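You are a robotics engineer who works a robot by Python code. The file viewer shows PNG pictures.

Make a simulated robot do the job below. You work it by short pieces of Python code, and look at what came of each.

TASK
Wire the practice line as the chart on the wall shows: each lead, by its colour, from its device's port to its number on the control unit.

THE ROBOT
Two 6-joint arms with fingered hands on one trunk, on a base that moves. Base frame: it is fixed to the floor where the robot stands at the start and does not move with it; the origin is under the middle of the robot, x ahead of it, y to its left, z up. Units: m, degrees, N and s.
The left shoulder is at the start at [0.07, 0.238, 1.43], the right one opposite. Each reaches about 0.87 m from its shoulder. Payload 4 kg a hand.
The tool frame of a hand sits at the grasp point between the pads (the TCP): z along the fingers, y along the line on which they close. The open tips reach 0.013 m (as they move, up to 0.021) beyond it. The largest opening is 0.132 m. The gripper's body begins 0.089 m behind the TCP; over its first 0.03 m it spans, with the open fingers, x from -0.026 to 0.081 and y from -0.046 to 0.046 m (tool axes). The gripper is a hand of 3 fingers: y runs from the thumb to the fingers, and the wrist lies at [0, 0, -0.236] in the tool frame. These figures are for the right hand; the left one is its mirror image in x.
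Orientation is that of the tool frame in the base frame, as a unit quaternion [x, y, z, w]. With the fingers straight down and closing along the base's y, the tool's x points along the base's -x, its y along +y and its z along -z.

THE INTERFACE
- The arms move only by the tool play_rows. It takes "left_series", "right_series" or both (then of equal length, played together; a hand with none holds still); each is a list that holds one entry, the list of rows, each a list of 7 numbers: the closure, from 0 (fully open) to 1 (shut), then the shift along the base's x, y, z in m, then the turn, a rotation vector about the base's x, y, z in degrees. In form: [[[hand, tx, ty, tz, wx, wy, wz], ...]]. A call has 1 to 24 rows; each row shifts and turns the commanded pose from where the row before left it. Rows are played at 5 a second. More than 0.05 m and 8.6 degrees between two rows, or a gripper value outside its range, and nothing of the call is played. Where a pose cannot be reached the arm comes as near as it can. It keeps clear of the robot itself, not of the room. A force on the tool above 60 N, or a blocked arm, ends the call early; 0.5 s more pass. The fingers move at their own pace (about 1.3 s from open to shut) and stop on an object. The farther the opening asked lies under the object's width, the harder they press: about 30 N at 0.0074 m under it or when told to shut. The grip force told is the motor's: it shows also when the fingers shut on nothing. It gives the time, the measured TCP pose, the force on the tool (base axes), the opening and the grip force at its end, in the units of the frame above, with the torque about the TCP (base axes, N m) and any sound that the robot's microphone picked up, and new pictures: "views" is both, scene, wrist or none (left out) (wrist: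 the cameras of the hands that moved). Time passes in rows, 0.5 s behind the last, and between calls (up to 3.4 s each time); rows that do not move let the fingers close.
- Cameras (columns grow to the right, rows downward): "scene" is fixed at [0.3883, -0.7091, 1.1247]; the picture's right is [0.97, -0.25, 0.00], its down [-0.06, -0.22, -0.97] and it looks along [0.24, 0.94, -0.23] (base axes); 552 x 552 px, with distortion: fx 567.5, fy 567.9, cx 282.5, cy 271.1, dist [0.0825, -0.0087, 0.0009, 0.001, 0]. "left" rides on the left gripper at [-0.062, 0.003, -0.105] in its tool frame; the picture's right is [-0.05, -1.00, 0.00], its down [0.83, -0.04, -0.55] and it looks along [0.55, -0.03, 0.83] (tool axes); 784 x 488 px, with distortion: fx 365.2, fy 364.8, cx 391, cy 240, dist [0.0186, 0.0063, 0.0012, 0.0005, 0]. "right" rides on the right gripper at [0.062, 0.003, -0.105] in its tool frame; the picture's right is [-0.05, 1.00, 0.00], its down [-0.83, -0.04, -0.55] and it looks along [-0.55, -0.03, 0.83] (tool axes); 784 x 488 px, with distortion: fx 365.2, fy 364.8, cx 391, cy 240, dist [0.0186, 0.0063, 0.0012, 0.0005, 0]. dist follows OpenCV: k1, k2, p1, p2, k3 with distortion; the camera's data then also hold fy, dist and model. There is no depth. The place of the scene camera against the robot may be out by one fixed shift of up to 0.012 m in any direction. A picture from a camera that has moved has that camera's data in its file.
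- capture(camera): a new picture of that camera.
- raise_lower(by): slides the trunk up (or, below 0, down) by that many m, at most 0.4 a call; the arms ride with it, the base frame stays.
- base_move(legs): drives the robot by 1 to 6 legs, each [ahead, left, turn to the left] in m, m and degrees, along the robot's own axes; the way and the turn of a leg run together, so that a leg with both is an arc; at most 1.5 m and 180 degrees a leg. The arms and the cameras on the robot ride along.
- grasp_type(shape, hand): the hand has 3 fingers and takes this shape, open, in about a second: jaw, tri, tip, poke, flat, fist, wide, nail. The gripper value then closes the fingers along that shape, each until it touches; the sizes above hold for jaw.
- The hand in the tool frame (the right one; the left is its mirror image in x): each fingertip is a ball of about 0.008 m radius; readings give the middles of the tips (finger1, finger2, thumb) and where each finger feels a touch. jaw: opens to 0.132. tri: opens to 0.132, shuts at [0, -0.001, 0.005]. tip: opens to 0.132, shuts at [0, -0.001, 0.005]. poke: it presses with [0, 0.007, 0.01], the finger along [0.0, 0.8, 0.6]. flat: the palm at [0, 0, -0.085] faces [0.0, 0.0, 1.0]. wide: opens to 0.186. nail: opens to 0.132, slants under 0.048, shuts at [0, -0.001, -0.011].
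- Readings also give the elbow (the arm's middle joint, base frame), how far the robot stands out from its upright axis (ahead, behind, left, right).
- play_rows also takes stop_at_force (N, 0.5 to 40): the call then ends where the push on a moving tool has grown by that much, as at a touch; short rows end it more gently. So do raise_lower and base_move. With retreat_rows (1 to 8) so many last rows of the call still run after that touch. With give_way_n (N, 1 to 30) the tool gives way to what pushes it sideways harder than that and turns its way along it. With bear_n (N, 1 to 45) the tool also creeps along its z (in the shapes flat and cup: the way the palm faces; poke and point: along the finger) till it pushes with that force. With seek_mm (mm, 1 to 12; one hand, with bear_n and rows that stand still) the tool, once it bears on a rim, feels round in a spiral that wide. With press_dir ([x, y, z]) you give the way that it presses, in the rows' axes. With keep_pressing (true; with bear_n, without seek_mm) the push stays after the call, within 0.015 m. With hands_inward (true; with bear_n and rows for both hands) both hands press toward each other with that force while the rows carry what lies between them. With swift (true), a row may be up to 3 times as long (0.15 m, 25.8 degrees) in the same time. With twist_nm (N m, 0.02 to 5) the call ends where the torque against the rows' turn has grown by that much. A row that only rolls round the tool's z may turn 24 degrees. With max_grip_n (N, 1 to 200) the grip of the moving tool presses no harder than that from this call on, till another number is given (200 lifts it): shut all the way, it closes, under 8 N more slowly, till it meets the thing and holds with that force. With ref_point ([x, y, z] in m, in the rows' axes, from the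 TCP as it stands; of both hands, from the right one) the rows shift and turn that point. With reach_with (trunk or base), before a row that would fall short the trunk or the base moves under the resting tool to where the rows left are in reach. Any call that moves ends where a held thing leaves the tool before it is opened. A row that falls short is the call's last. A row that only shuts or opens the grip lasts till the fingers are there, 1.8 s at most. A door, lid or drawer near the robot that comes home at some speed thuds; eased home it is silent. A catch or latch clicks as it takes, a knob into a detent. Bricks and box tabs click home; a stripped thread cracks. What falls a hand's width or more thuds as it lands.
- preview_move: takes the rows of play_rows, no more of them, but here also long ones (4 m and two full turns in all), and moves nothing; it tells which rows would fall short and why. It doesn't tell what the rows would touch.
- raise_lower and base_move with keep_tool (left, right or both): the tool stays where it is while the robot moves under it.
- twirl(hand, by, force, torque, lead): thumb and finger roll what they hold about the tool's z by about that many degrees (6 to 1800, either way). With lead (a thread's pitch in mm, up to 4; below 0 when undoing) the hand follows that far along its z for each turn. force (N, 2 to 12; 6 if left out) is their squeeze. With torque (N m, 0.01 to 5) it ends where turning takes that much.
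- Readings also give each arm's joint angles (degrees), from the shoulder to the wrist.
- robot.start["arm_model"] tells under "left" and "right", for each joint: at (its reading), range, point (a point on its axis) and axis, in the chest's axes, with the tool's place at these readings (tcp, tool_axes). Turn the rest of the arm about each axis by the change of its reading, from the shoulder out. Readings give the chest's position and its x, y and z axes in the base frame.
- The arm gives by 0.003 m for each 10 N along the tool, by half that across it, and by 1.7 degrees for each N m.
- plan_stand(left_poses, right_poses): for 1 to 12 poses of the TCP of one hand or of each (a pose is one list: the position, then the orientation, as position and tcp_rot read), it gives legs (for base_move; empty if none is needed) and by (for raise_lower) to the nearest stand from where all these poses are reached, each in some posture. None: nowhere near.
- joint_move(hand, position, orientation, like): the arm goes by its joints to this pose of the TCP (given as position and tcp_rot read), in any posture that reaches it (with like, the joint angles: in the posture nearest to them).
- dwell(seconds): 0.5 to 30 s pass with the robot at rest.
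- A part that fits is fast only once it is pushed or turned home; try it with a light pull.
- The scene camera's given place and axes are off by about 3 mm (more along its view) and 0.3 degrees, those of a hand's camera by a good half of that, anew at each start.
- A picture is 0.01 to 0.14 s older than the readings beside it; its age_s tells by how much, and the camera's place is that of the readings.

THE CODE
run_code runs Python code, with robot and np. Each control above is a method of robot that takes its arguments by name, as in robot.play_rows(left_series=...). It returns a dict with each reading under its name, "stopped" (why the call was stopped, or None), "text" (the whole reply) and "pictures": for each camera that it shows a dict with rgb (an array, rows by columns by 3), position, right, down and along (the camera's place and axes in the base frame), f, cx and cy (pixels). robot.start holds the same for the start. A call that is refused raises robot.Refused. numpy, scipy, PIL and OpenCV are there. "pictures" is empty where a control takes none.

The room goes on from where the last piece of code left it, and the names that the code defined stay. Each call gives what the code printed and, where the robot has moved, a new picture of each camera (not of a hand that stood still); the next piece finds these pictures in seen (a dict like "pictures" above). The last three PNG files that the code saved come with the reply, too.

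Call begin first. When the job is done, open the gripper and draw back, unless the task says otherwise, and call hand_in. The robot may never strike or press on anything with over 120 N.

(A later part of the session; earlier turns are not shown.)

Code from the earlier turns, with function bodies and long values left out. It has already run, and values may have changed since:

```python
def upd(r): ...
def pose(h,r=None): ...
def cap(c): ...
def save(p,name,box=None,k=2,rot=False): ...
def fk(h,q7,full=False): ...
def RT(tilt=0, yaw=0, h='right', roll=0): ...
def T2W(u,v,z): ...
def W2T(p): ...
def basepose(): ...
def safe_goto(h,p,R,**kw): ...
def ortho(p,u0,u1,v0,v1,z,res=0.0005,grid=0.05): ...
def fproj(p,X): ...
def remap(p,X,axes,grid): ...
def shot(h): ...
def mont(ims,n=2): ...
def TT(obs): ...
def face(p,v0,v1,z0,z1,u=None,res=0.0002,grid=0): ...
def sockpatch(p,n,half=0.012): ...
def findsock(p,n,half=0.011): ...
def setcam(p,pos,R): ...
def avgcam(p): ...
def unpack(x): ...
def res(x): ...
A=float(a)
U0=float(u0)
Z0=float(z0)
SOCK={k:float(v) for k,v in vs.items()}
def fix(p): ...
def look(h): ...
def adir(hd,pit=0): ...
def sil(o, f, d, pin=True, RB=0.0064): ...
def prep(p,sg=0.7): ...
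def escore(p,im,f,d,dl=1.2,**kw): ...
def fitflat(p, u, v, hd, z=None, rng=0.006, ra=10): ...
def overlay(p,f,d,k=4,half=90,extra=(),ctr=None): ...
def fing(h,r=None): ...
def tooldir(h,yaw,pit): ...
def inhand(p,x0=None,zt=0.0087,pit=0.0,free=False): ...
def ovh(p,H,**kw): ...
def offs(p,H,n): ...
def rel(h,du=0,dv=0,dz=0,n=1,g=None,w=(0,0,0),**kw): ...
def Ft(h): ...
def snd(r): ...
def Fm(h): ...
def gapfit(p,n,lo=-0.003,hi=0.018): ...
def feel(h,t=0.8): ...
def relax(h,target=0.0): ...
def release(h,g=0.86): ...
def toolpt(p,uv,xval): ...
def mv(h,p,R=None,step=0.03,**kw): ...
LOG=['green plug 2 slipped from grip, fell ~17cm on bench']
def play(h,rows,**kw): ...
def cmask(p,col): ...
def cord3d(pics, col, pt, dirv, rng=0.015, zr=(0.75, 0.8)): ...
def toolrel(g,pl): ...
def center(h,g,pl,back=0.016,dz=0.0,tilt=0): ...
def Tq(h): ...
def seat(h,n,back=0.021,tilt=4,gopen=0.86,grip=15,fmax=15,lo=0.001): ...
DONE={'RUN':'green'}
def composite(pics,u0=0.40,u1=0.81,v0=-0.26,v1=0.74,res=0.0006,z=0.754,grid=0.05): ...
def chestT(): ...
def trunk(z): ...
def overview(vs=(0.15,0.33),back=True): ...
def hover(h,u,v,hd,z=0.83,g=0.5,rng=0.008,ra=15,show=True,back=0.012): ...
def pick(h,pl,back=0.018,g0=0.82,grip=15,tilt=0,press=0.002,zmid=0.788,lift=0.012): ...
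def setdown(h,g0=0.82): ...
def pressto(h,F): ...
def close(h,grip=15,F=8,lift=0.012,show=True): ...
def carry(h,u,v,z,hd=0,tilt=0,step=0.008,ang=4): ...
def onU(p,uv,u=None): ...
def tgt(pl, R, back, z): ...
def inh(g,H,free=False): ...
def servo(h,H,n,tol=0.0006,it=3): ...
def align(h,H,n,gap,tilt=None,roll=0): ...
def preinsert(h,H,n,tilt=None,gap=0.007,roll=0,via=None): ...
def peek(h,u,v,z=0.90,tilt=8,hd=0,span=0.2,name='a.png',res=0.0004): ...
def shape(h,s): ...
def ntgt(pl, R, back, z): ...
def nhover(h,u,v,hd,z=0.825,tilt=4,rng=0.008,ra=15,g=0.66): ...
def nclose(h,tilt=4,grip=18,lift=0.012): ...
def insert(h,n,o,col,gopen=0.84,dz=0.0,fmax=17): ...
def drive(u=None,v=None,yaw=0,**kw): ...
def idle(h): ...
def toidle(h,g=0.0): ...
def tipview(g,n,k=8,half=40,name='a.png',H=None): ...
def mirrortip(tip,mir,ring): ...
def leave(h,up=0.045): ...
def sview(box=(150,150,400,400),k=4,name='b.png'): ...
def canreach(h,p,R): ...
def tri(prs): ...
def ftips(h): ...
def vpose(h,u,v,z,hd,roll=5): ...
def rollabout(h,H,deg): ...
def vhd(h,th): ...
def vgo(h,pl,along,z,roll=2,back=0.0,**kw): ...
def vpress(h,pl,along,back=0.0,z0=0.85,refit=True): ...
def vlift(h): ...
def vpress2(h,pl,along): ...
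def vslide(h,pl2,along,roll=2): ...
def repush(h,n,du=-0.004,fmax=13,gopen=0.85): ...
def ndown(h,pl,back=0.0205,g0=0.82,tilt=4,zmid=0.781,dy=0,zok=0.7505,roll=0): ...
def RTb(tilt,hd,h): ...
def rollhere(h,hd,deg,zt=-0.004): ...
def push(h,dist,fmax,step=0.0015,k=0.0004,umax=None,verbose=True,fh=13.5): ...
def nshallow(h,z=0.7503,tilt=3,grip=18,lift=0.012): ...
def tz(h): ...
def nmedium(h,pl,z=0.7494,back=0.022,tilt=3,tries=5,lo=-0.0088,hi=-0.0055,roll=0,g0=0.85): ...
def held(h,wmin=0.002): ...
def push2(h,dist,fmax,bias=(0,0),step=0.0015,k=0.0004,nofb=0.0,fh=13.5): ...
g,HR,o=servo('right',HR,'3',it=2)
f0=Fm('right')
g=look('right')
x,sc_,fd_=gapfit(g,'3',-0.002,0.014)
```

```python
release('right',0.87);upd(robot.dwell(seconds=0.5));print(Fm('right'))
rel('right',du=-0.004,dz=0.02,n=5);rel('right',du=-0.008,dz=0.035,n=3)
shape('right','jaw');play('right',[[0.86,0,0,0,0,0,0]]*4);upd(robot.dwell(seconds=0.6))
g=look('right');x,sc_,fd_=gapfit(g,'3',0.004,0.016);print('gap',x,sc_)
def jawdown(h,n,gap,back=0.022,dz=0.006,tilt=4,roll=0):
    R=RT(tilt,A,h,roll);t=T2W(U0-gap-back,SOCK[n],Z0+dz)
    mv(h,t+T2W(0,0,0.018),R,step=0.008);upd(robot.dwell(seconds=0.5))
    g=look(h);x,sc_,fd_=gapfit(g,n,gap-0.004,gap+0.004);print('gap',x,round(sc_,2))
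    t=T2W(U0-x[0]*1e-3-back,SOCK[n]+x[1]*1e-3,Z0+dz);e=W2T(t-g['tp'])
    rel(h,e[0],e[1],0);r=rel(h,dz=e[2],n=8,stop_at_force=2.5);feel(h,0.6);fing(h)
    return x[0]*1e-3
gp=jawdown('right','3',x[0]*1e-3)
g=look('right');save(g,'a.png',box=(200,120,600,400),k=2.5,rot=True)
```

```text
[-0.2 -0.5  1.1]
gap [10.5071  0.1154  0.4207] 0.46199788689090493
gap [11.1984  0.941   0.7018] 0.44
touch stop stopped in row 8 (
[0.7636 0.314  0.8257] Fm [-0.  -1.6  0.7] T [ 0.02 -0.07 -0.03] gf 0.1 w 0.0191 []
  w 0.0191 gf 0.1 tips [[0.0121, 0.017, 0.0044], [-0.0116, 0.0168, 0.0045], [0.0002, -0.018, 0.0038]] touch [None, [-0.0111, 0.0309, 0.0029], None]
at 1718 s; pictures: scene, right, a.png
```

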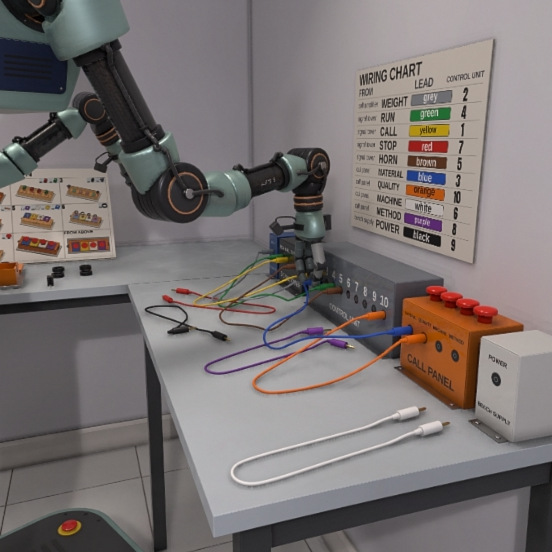

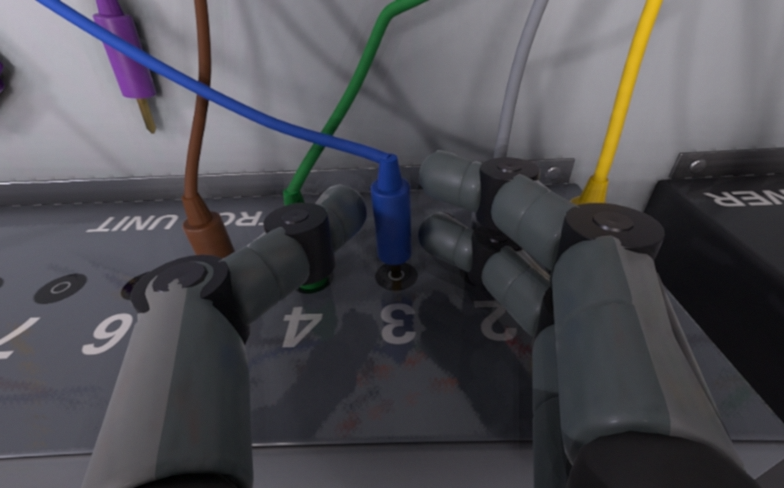

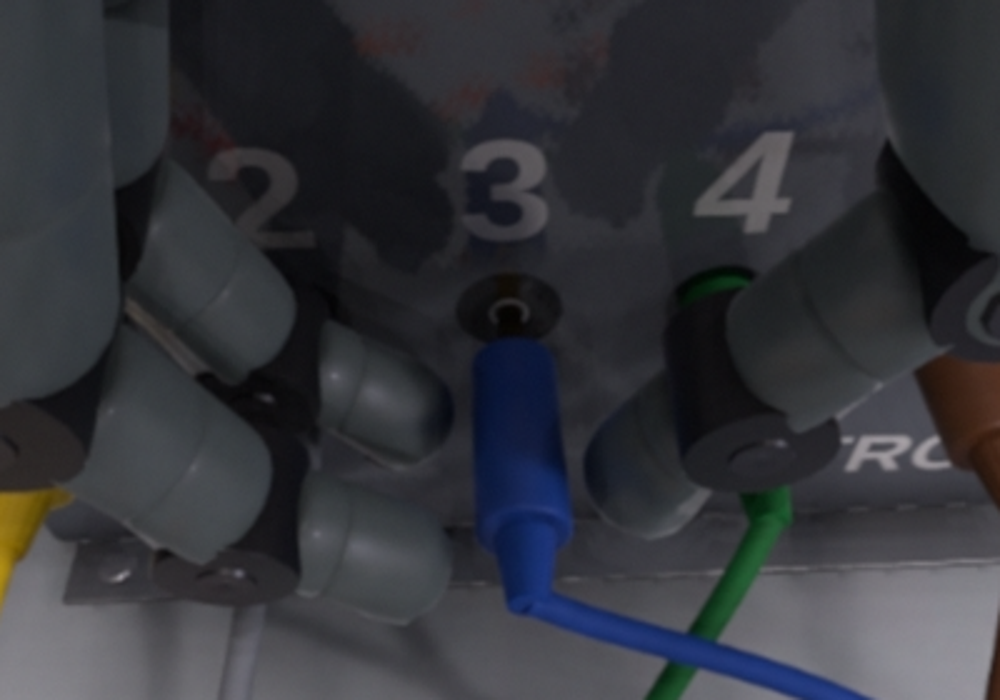

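```python
rollhere('right',0,5,zt=0.007);rel('right',dv=-0.001,dz=-0.002,n=2,stop_at_force=3)
play('right',[[1,0,0,0,0,0,0]]*3,max_grip_n=15);feel('right',0.6);fing('right')
snap=push2('right',0.024,21);fing('right')
release('right',0.88);upd(robot.dwell(seconds=0.5))
g=look('right');x,sc_,fd_=gapfit(g,'3',-0.003,0.012);print('final',x,sc_,snap);save(overlay(g,*fd_,k=3),'a.png',k=1)
```

```text
[0.7633 0.3136 0.8223] Fm [ 0.3  0.1 -0.2] T [-0.01  0.    0.05] gf 15.1 w 0.0062 []
  w 0.0062 gf 15.1 tips [[0.0122, 0.0102, 0.005], [-0.0117, 0.0124, 0.0049], [-0.0002, -0.0107, 0.0045]] touch [[0.0108, 0.005, 0.002], [-0.0126, 0.007, 0.0028], [-0.0005, -0.0047, 0.0025]]
HEARD snap
   763.6:-2,1,-0[0.02] 764.3:-4,0,-0[0.04] 764.7:-7,1,-0[-0.01] 766.1:-8,0,-0[0.00] 767.9:-7,-0,-0[-0.01] 769.2:-7,0,0[0.03] 769.7:-10,0,0[0.00] 769.5:-11,0,-0[0.00] 770.9:-11,0,-0[0.03] 771.0:-12,0,0[0.06] 773.1:-13,0,-0[-0.01] 774.3:-15,-0,0[0.01] 775.7:-13,-0,0[0.05] 776.5:-14,-0,0[0.08] SNAP 776.9:-16,-0,0[0.13] 776.6:-19,0,0[0.14] T [ 0.03 -0.05  0.14]
  w 0.0056 gf 15.6 tips [[0.0122, 0.0102, 0.005], [-0.0117, 0.0105, 0.0048], [-0.0002, -0.0107, 0.0045]] touch [[0.0109, 0.0055, 0.0026], [-0.0129, 0.0084, 0.0033], [0.0008, -0.005, 0.0011]]
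final [ 0.6666  1.178  -0.0318] 0.42096614860521075 True
at 1742 s; pictures: scene, right, a.png
```

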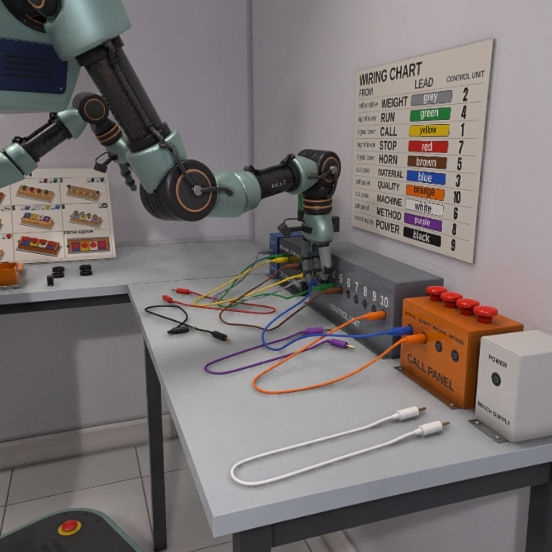

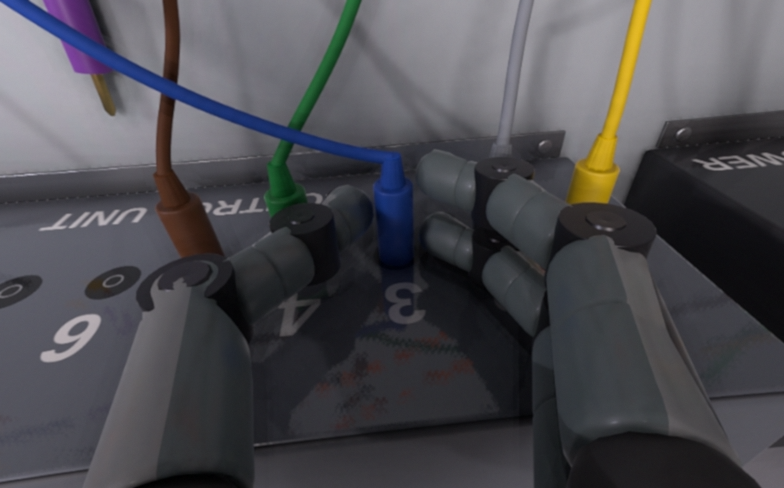

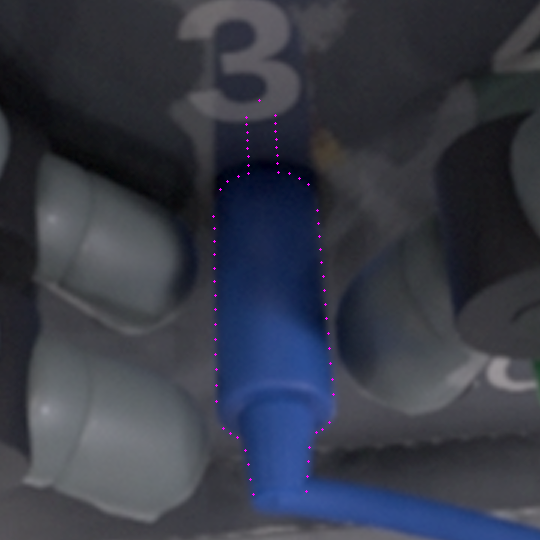

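```python
repush('right','3',du=-0.005,fmax=14,gopen=0.88);DONE['3']='blue'
LOG.append('knuckles pressed on neighbouring seated plugs (grey 2, green 4) with up to ~10 N while inserting blue into 3')
rel('right',du=-0.003,dz=0.02,n=4);rel('right',du=-0.03,dz=0.05,n=4)
mv('right',T2W(0.66,0.19,0.90),RT(4,A,'right'),g=0.3);upd(robot.dwell(seconds=0.8))
g=look('right');save(ortho(g,0.60,0.80,0.0,0.35,0.756,res=0.0003,grid=0.05),'b.png',k=1)
```

```text
[0.771  0.3118 0.824 ] Fm [-2.   1.1  1.2] T [ 0.04 -0.04  0.01] gf 15.3 w 0.0075 []
   771.2:-4,0,1 771.2:-7,0,1 771.5:-10,0,2 771.5:-10,-0,1 771.7:-12,0,0 771.2:-14,-0,2 T [0.   0.03 0.06]
gap before [-0.4797  0.8608 -0.1085] after [-1.0617  1.5433 -0.2841] 0.44 snap False
at 1762 s; pictures: scene, right, a.png, b.png
```

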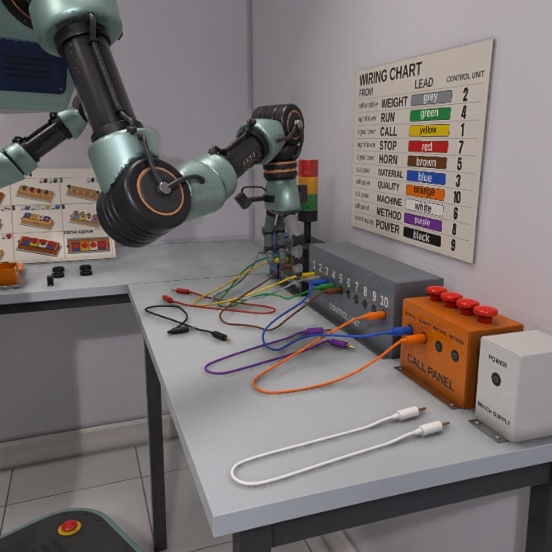

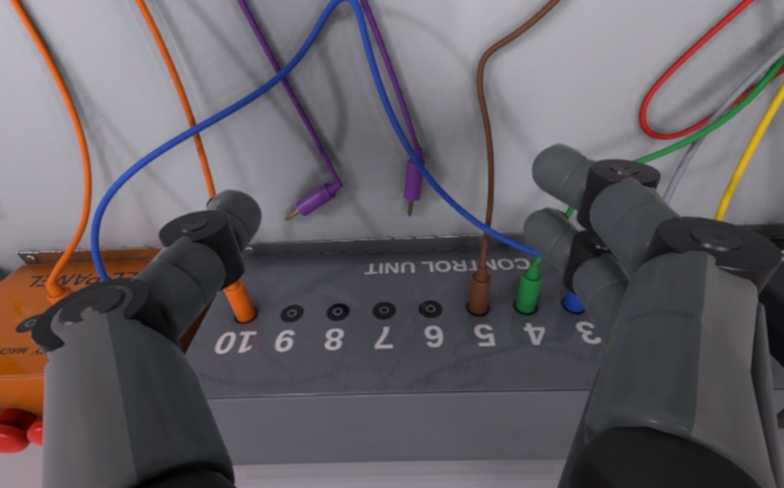

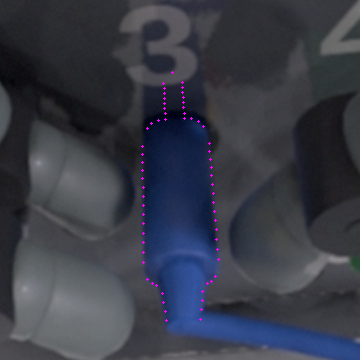

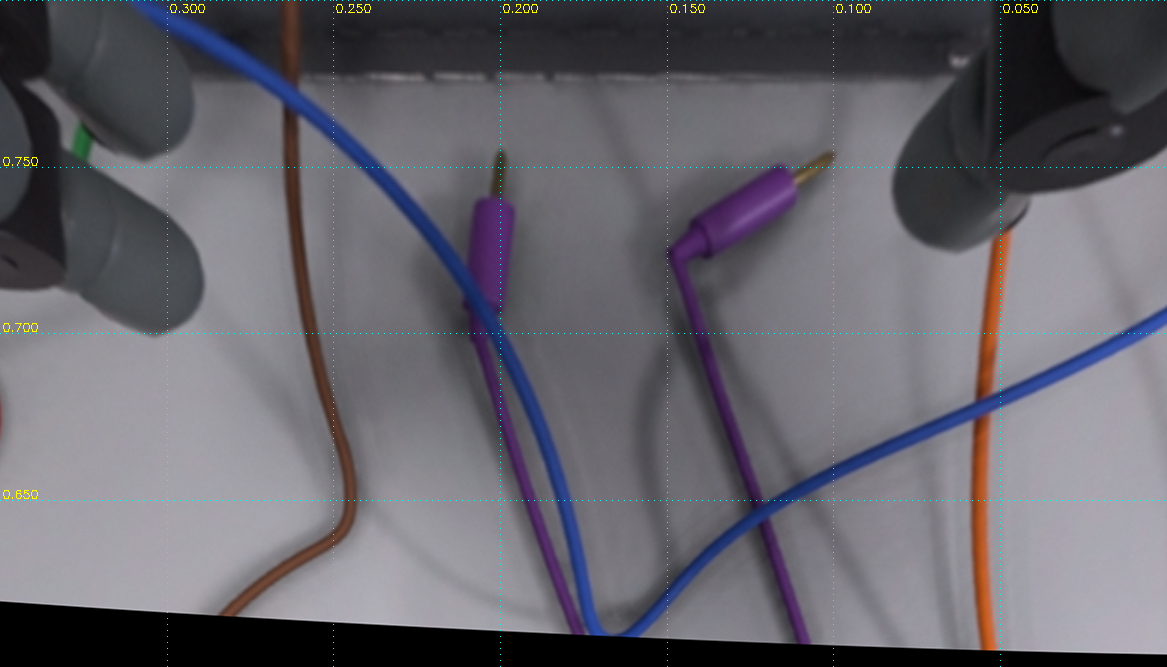

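```python
toidle('right');drive(u=0.16,v=0.12,yaw=0)
shape('right','nail');mv('right',T2W(0.69,-0.14,0.88),RT(6,A+5,'right'),g=0.66)
g,pl=nhover('right',0.715,-0.139,5,rng=0.008,ra=15)
assert pl[3]>0.3
pl=ndown('right',pl,back=0.021,g0=0.85,roll=-6)
HR=nclose('right');g=look('right');save(g,'b.png',k=1.0,rot=True);print(tz('right'))
```

```text
base [0.1572 0.1241] -0.7 None
plug [ 0.7105 -0.1394  8.2358  0.5081]
mid front 18.7 lat@tcp 2.4 z 17.5 yaw 0.1 0.52
touch stop stopped in row 13 
down z 0.7497 front 21.1 lat@tcp 0.2 z -4.8 yaw 0.1 [ 0.3 -0.   1.1] [ 0.04  0.06 -0.03] 0.51
press 3.6 [-0.1  0.2  2.7] zt -0.0077 gf 5.1
  w 0.0048 gf 16.7 tips [[0.0119, 0.0099, -0.0113], [-0.0116, 0.0086, -0.0112], [-0.0002, -0.0118, -0.0122]] touch [[0.0075, 0.0052, -0.0046], [-0.0088, 0.0039, -0.0063], [-0.0025, -0.0066, -0.0071]]
inhand [19.7438 -1.8369 -5.6364] 0.37 free [21.4346 -1.9541 -5.4413 -6.5666 -3.5877] 0.38
-0.006000000000000001
at 1785 s; pictures: scene, right, left, a.png, b.png
```

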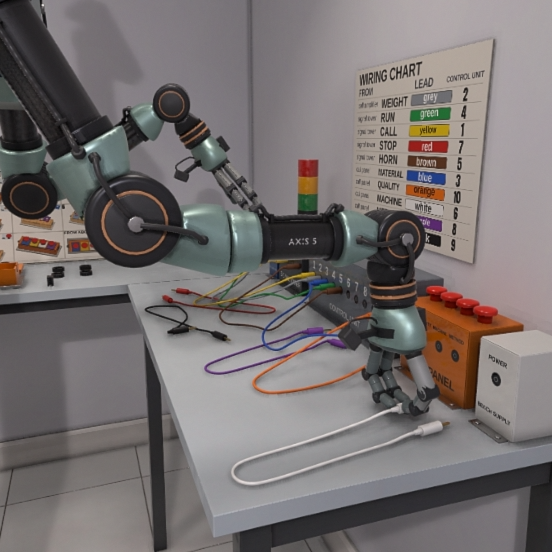

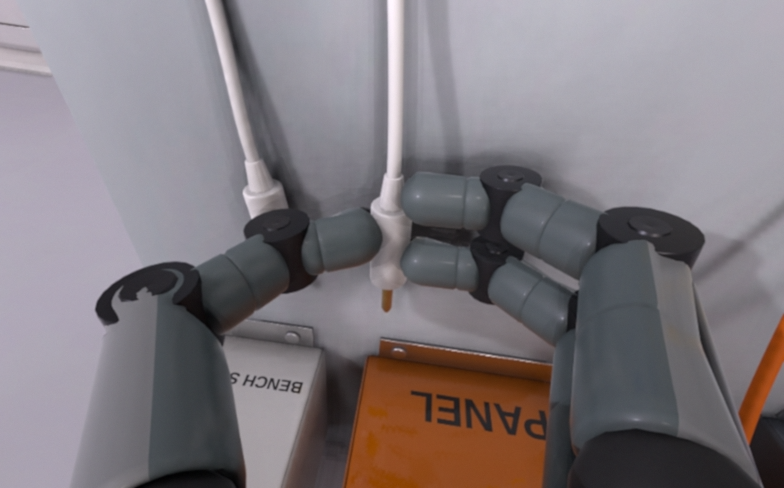

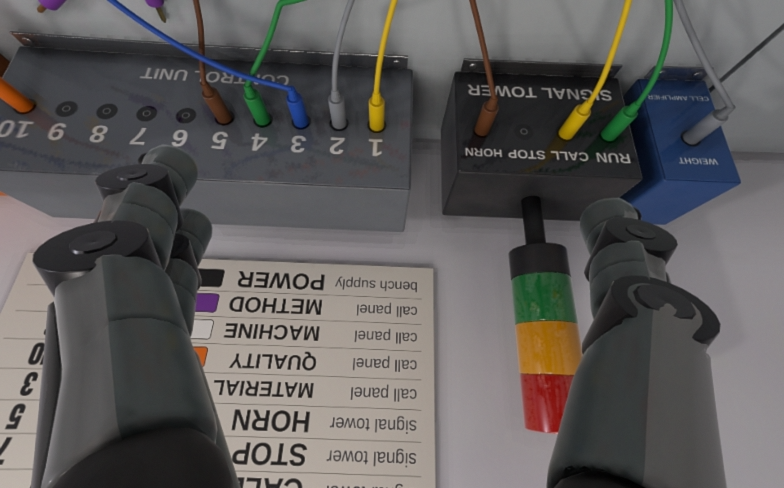

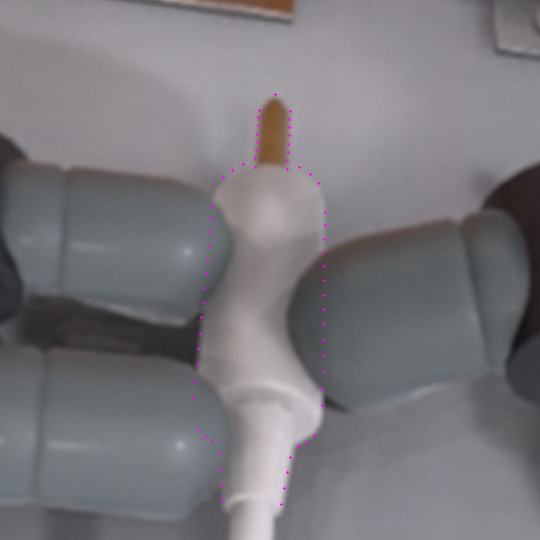

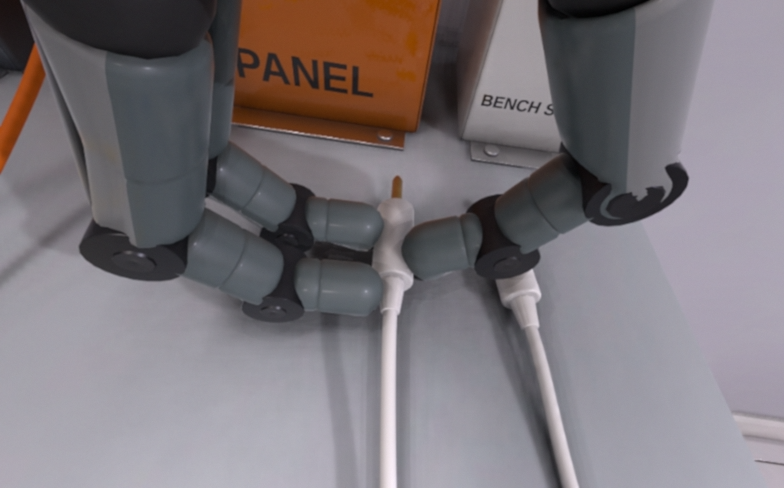

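```python
HR['zt']=-0.0048;HR['pit']=-4
carry('right',0.70,-0.125,0.845,hd=5,tilt=4,step=0.008)
HR,o=preinsert('right',HR,'MACHINE',gap=0.007,roll=4,via=(-0.004,0,0.022))
g=look('right');tipview(g,'MACHINE',H=HR,name='c.png')
```

```text
carry [-0.  -0.2  0.2] 0.004;socket-tip mm (u,v,z) [ 7.34  0.35 -0.52] ring [ 0.89 -0.31  0.91] yaw 0.5 pitch 0.3
[22.6591 -2.2576 -5.0118] 0.37 free [21.2404 -2.1177 -5.0529 -7.0269 -5.9633] 0.38 [-0.5  0.2 -0.2]
  w 0.0044 gf 17.7 tips [[0.0119, 0.0099, -0.0113], [-0.0115, 0.0093, -0.0102], [-0.0002, -0.0118, -0.0122]] touch [[0.0073, 0.0047, -0.0048], [-0.0077, 0.0042, -0.0049], [-0.0013, -0.0062, -0.008]]
at 1792 s; pictures: scene, right, a.png, c.png
```

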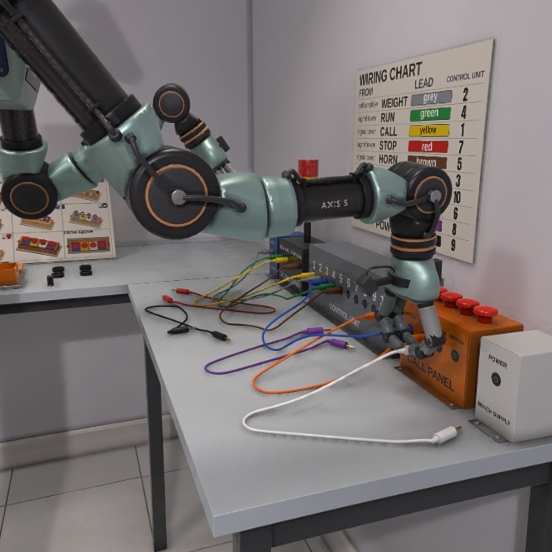

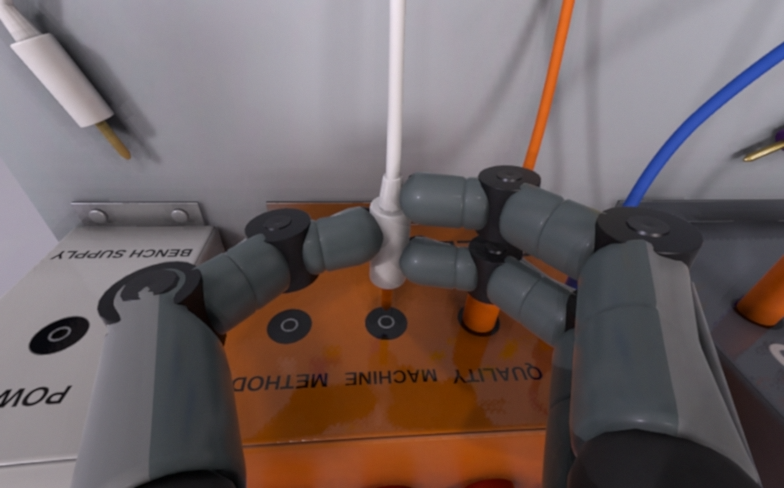

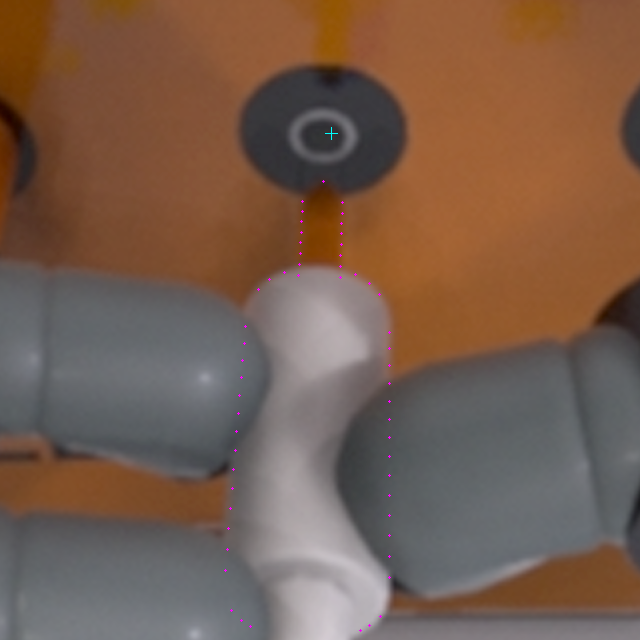

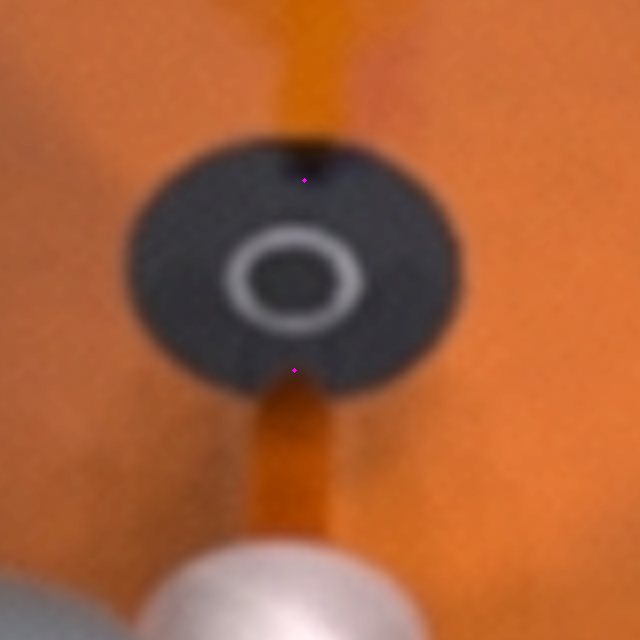

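```python
o=mirrortip((293,376),(308,182),(294,279))
rel('right',du=0.001,dv=o[1]*0.7)
o[0]-=0.001
ok=insert('right','MACHINE',o,'white',gopen=0.86,dz=o[2]*0.5,fmax=22);print(ok,DONE)
if ok:
    leave('right');rel('right',du=-0.04,dz=0.02,n=3)
    mv('right',T2W(0.68,-0.20,0.87),RT(4,A+20,'right'),g=0.5);upd(robot.dwell(seconds=0.8))
    g=look('right');save(ortho(g,0.62,0.81,-0.28,-0.05,0.756,res=0.0003,grid=0.05),'b.png',k=1)
```

```text
socket-tip [ 7.5   0.35 -0.18]
   753.9:0,-0,-0 755.2:0,0,0 758.3:0,-1,0 759.2:-1,0,0 761.1:-1,1,0 761.6:-2,0,0 T [ 0.01 -0.01  0.04]
HEARD snap
   762.2:-3,0,0 763.2:-4,0,1 765.7:-3,1,1 765.5:-3,0,-0 769.2:-4,0,0 769.6:-6,1,-1 769.6:-8,-0,1 770.1:-9,-0,1 771.1:-10,0,-0 771.2:-11,-0,1 773.5:-10,0,-0 SNAP 776.6:-10,0,-1 777.1:-12,1,2 777.1:-14,-1,0 775.9:-16,-0,1 T [ 0.09 -0.12 -0.02]
final gap [-0.5289  0.5959  0.2542] 0.5
True {'RUN': 'green', '4': 'green', '2': 'grey', 'WEIGHT': 'grey', 'CALL': 'yellow', '1': 'yellow', '10': 'orange', 'HORN': 'brown', '5': 'brown', 'QUALITY': 'orange', 'MATERIAL': 'blue', '3': 'blue', 'MACHINE': 'white'}
at 1824 s; pictures: scene, right, a.png, b.png
```

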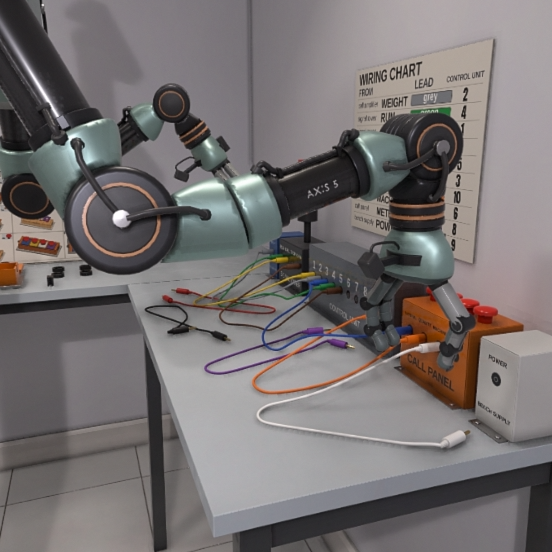

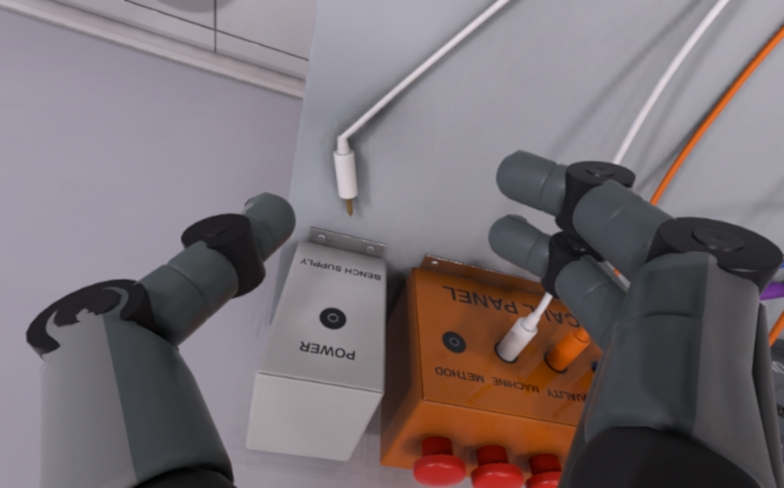

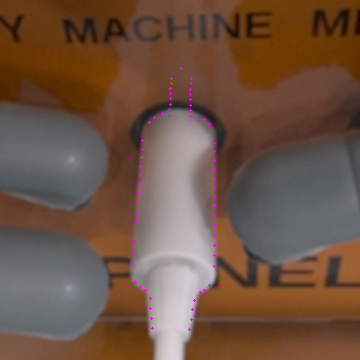

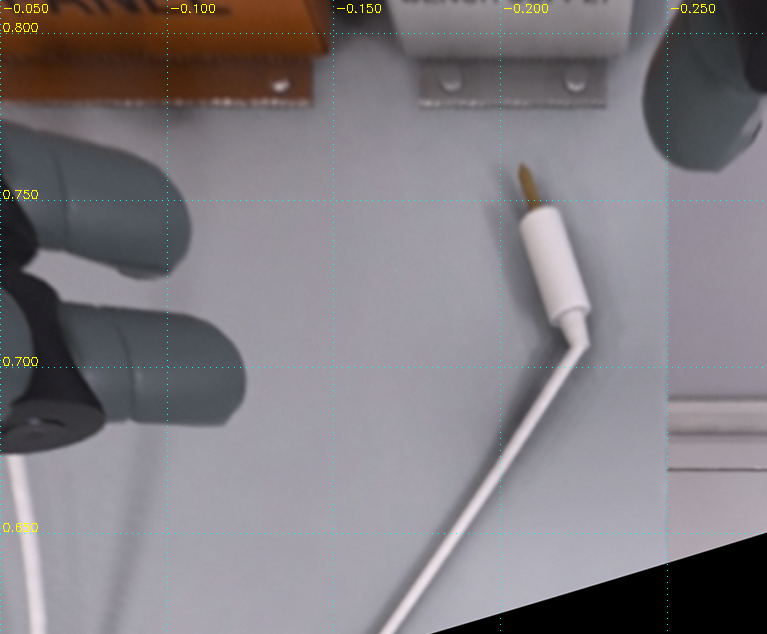

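```python
g,pl=nhover('right',0.73,-0.216,18,rng=0.006,ra=10)
assert pl[3]>0.3
pl=ndown('right',pl,back=0.021,g0=0.83)
HR=nclose('right');print(tz('right'))
rel('right',du=-0.02,dz=0.10,n=13);held('right')
carry('right',0.63,-0.14,0.92,hd=0,tilt=10,step=0.008)
sview((150,150,500,480),k=2.5)
```

```text
plug [ 0.7289 -0.2159 18.0106  0.5013]
mid front 18.7 lat@tcp 0.5 z 18.2 yaw -0.0 0.49
touch stop stopped in row 13 
down z 0.7479 front 20.9 lat@tcp 0.3 z -6.7 yaw 0.0 [-0.2 -0.1  1.4] [0.04 0.02 0.03] 0.49
press 4.7 [-0.1  0.7  2.2] zt -0.0096 gf 18.2
  w 0.0059 gf 12.7 tips [[0.0127, 0.01, -0.012], [-0.0118, 0.0103, -0.0104], [-0.0001, -0.0135, -0.0124]] touch [[0.0079, 0.006, -0.0091], [-0.0111, 0.0047, -0.0094], [-0.0015, -0.0069, -0.0094]]
inhand [20.9443 -2.2654 -6.2404] 0.36 free [22.7618 -2.4265 -6.1527 -5.7133  0.5343] 0.37
-0.009300000000000001
  carry [-0.2  0.7  0.1] 0.0056;
at 1847 s; pictures: scene, right, a.png, b.png
```

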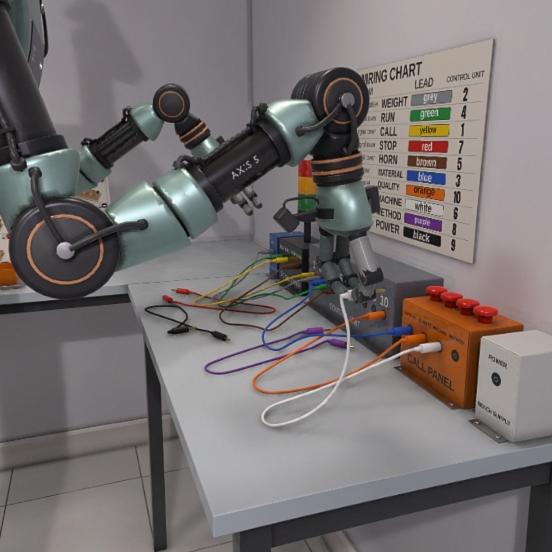

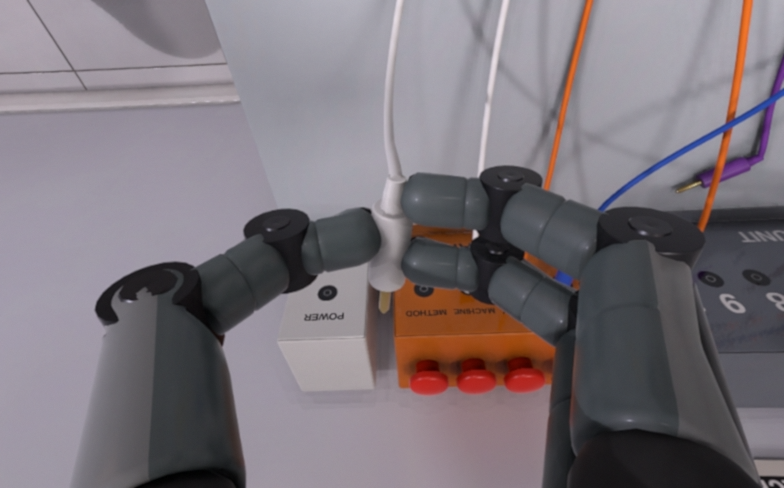

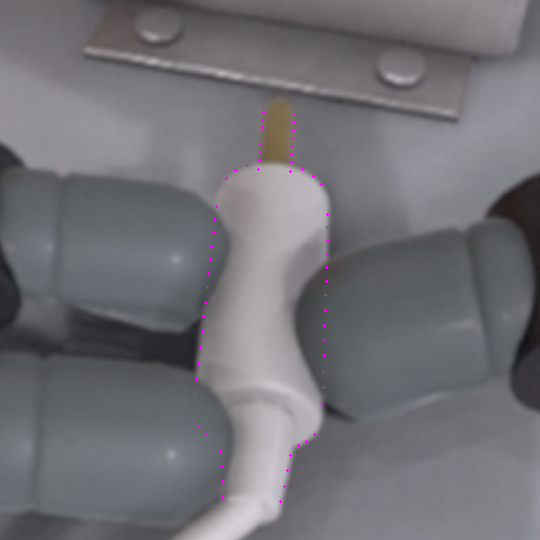

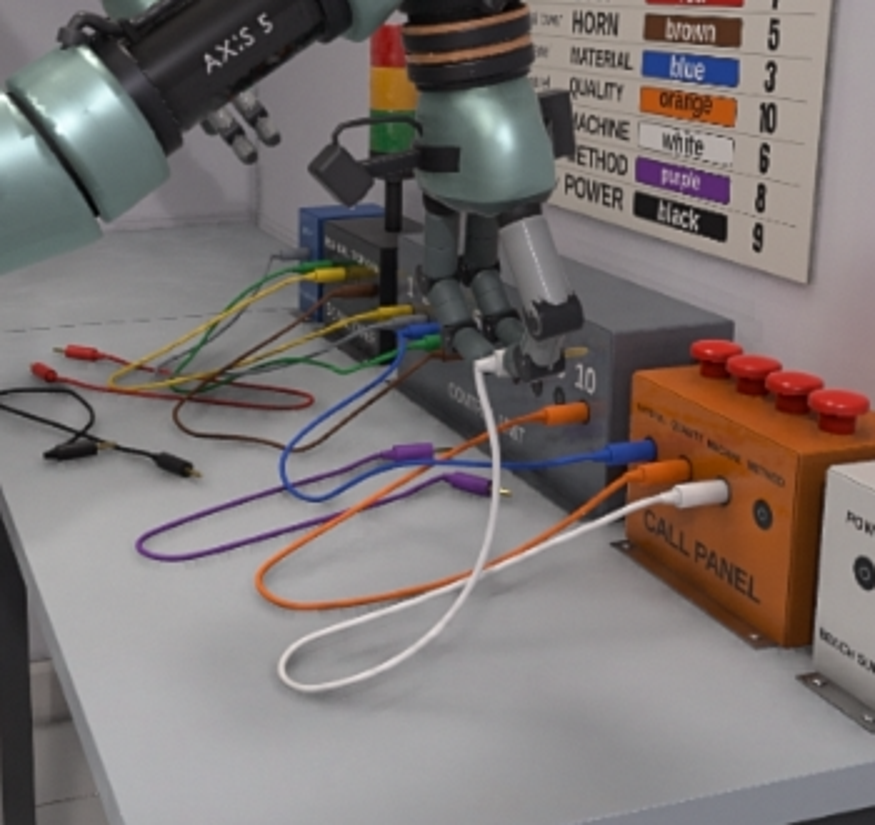

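```python
HR['zt']=-0.008;HR['pit']=-3
r=upd(robot.raise_lower(by=0.13,stop_at_force=10));held('right')
drive(u=0.13,v=0.25,stop_at_force=10);held('right')
drive(u=0.13,v=0.25,yaw=22,stop_at_force=10);held('right');s1=cap('scene');print(W2T(pose('right')[0]))
carry('right',0.60,0.17,1.03,hd=10,tilt=14,step=0.008)
r=upd(robot.raise_lower(by=-0.13,stop_at_force=10));held('right')
carry('right',0.60,0.19,0.865,hd=5,tilt=5,step=0.008);s2=cap('scene')
drive(u=0.17,v=0.25,yaw=23,keep_tool='right');held('right')
HR,o=preinsert('right',HR,'6',gap=0.007,tilt=4,roll=11,via=(-0.004,0,0.024))
g=look('right');tipview(g,'6',H=HR,name='c.png')
save(np.hstack([s['rgb'][130:440,170:460] for s in (s1,s2,cap('scene'))]),'b.png',k=1.8)
```

```text
base [0.13   0.2487] -0.6 None
base [0.13   0.2476] 21.8 None
[0.6677 0.1885 1.052 ]
  carry [ 0.7 -0.2 -0.2] 0.0048;  carry [-1.  -0.3 -0.5] 0.005;base [0.1663 0.2479] 22.1 None
socket-tip mm (u,v,z) [ 9.24 -0.22 -0.17] ring [ 1.57 -0.44  0.85] yaw 0.2 pitch 0.9
[19.7213 -1.9279 -6.7017] 0.28 free [27.3845 -2.7045 -5.4779  1.7232 -0.0111] 0.3 [ 0.3  0.1 -0. ]
  w 0.005 gf 13.3 tips [[0.0121, 0.0105, -0.0112], [-0.012, 0.0097, -0.0114], [-0.0005, -0.0118, -0.0127]] touch [[0.0086, 0.0053, -0.0084], [-0.0089, 0.0038, -0.0067], [-0.0018, -0.0059, -0.008]]
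at 1884 s; pictures: scene, right, left, a.png, c.png, b.png
```

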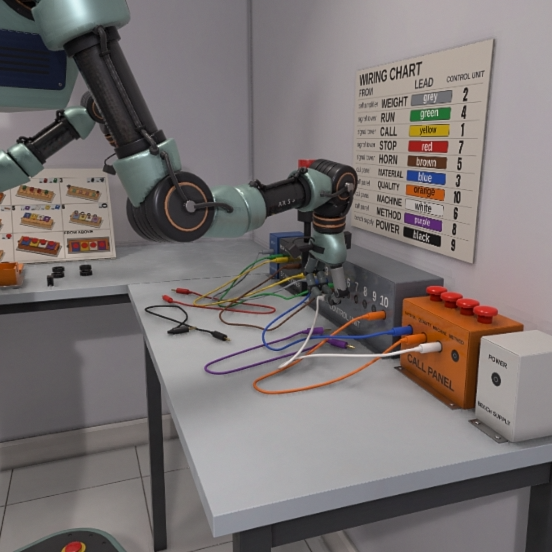

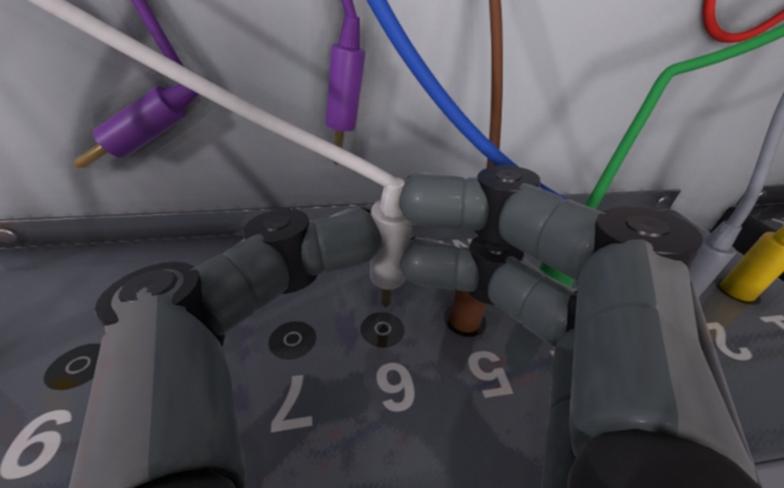

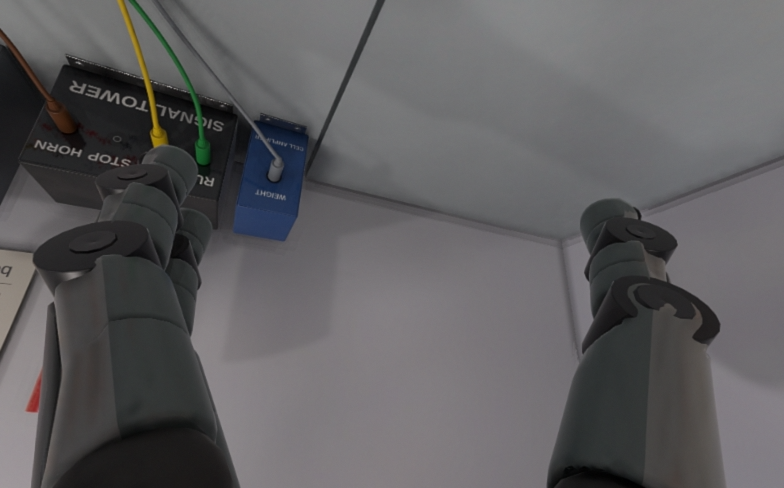

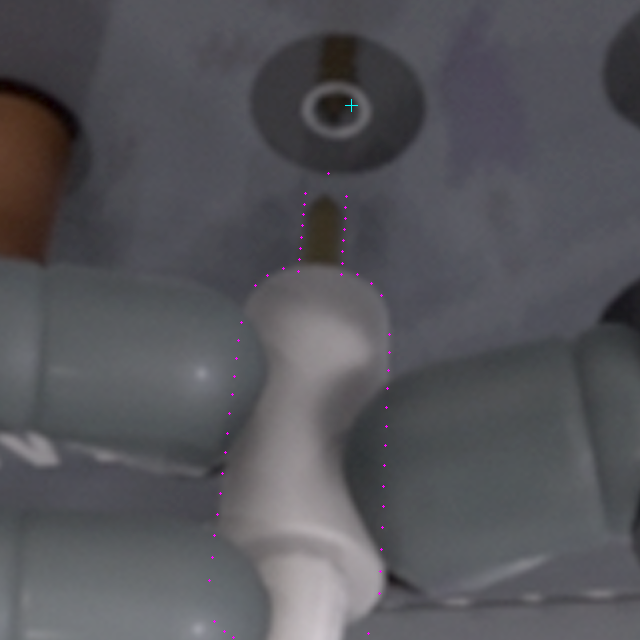

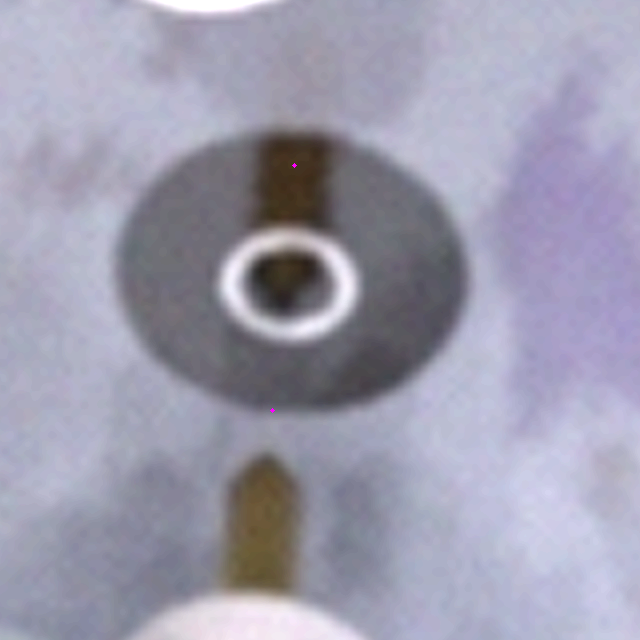

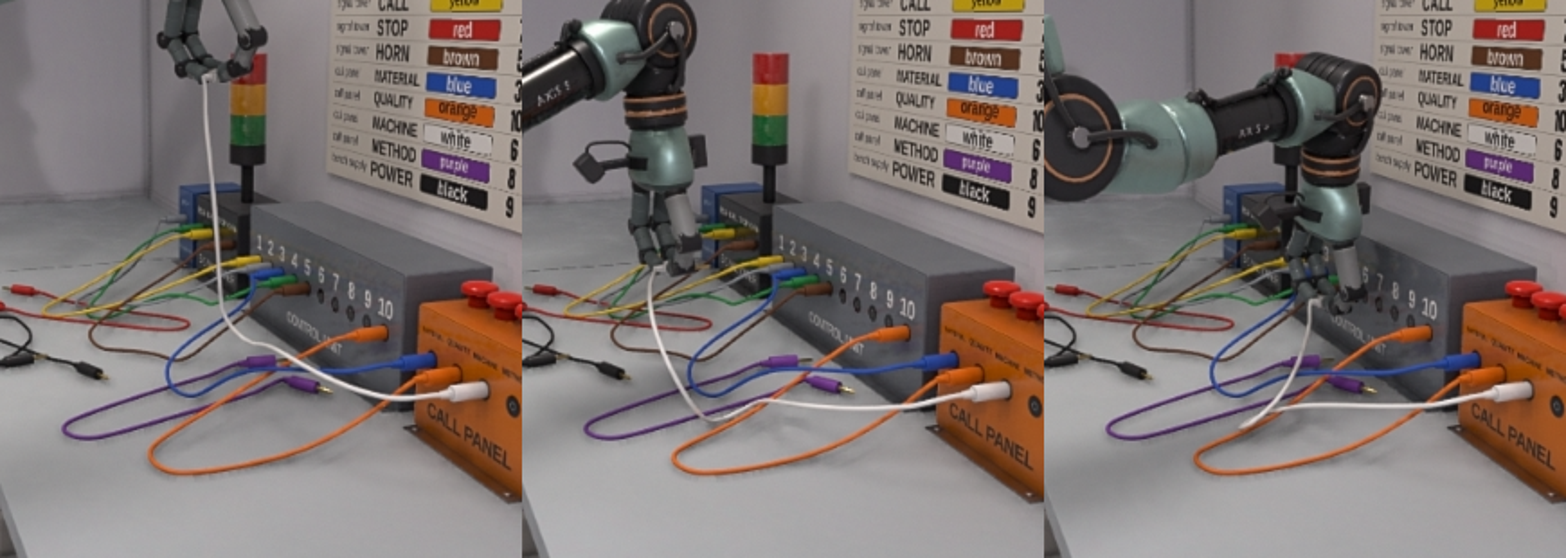

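```python
o=mirrortip((268,452),(286,303),(289,283))
HR['zt']=-0.006;HR['pit']=-8.5
rel('right',du=-0.003,dz=0.004,n=2)
HR,o=preinsert('right',HR,'6',gap=0.007,tilt=8,roll=9)
g=look('right');tipview(g,'6',H=HR,name='c.png')
```

```text
socket-tip [ 5.67 -1.62  5.65]
socket-tip mm (u,v,z) [7.25 0.17 0.36] ring [ 1.19 -0.23  0.92] yaw -0.0 pitch -0.2
[22.9943 -2.27   -5.9731] 0.3 free [26.8709 -2.6765 -5.5534  1.0059 -0.9603] 0.31 [-0.1  0.3 -0.1]
  w 0.005 gf 12.5 tips [[0.0121, 0.0105, -0.0112], [-0.012, 0.0097, -0.0114], [-0.0005, -0.0118, -0.0127]] touch [[0.0079, 0.0048, -0.0077], [-0.0088, 0.0044, -0.0064], [-0.0027, -0.0059, -0.0084]]
at 1886 s; pictures: scene, right, a.png, c.png
```

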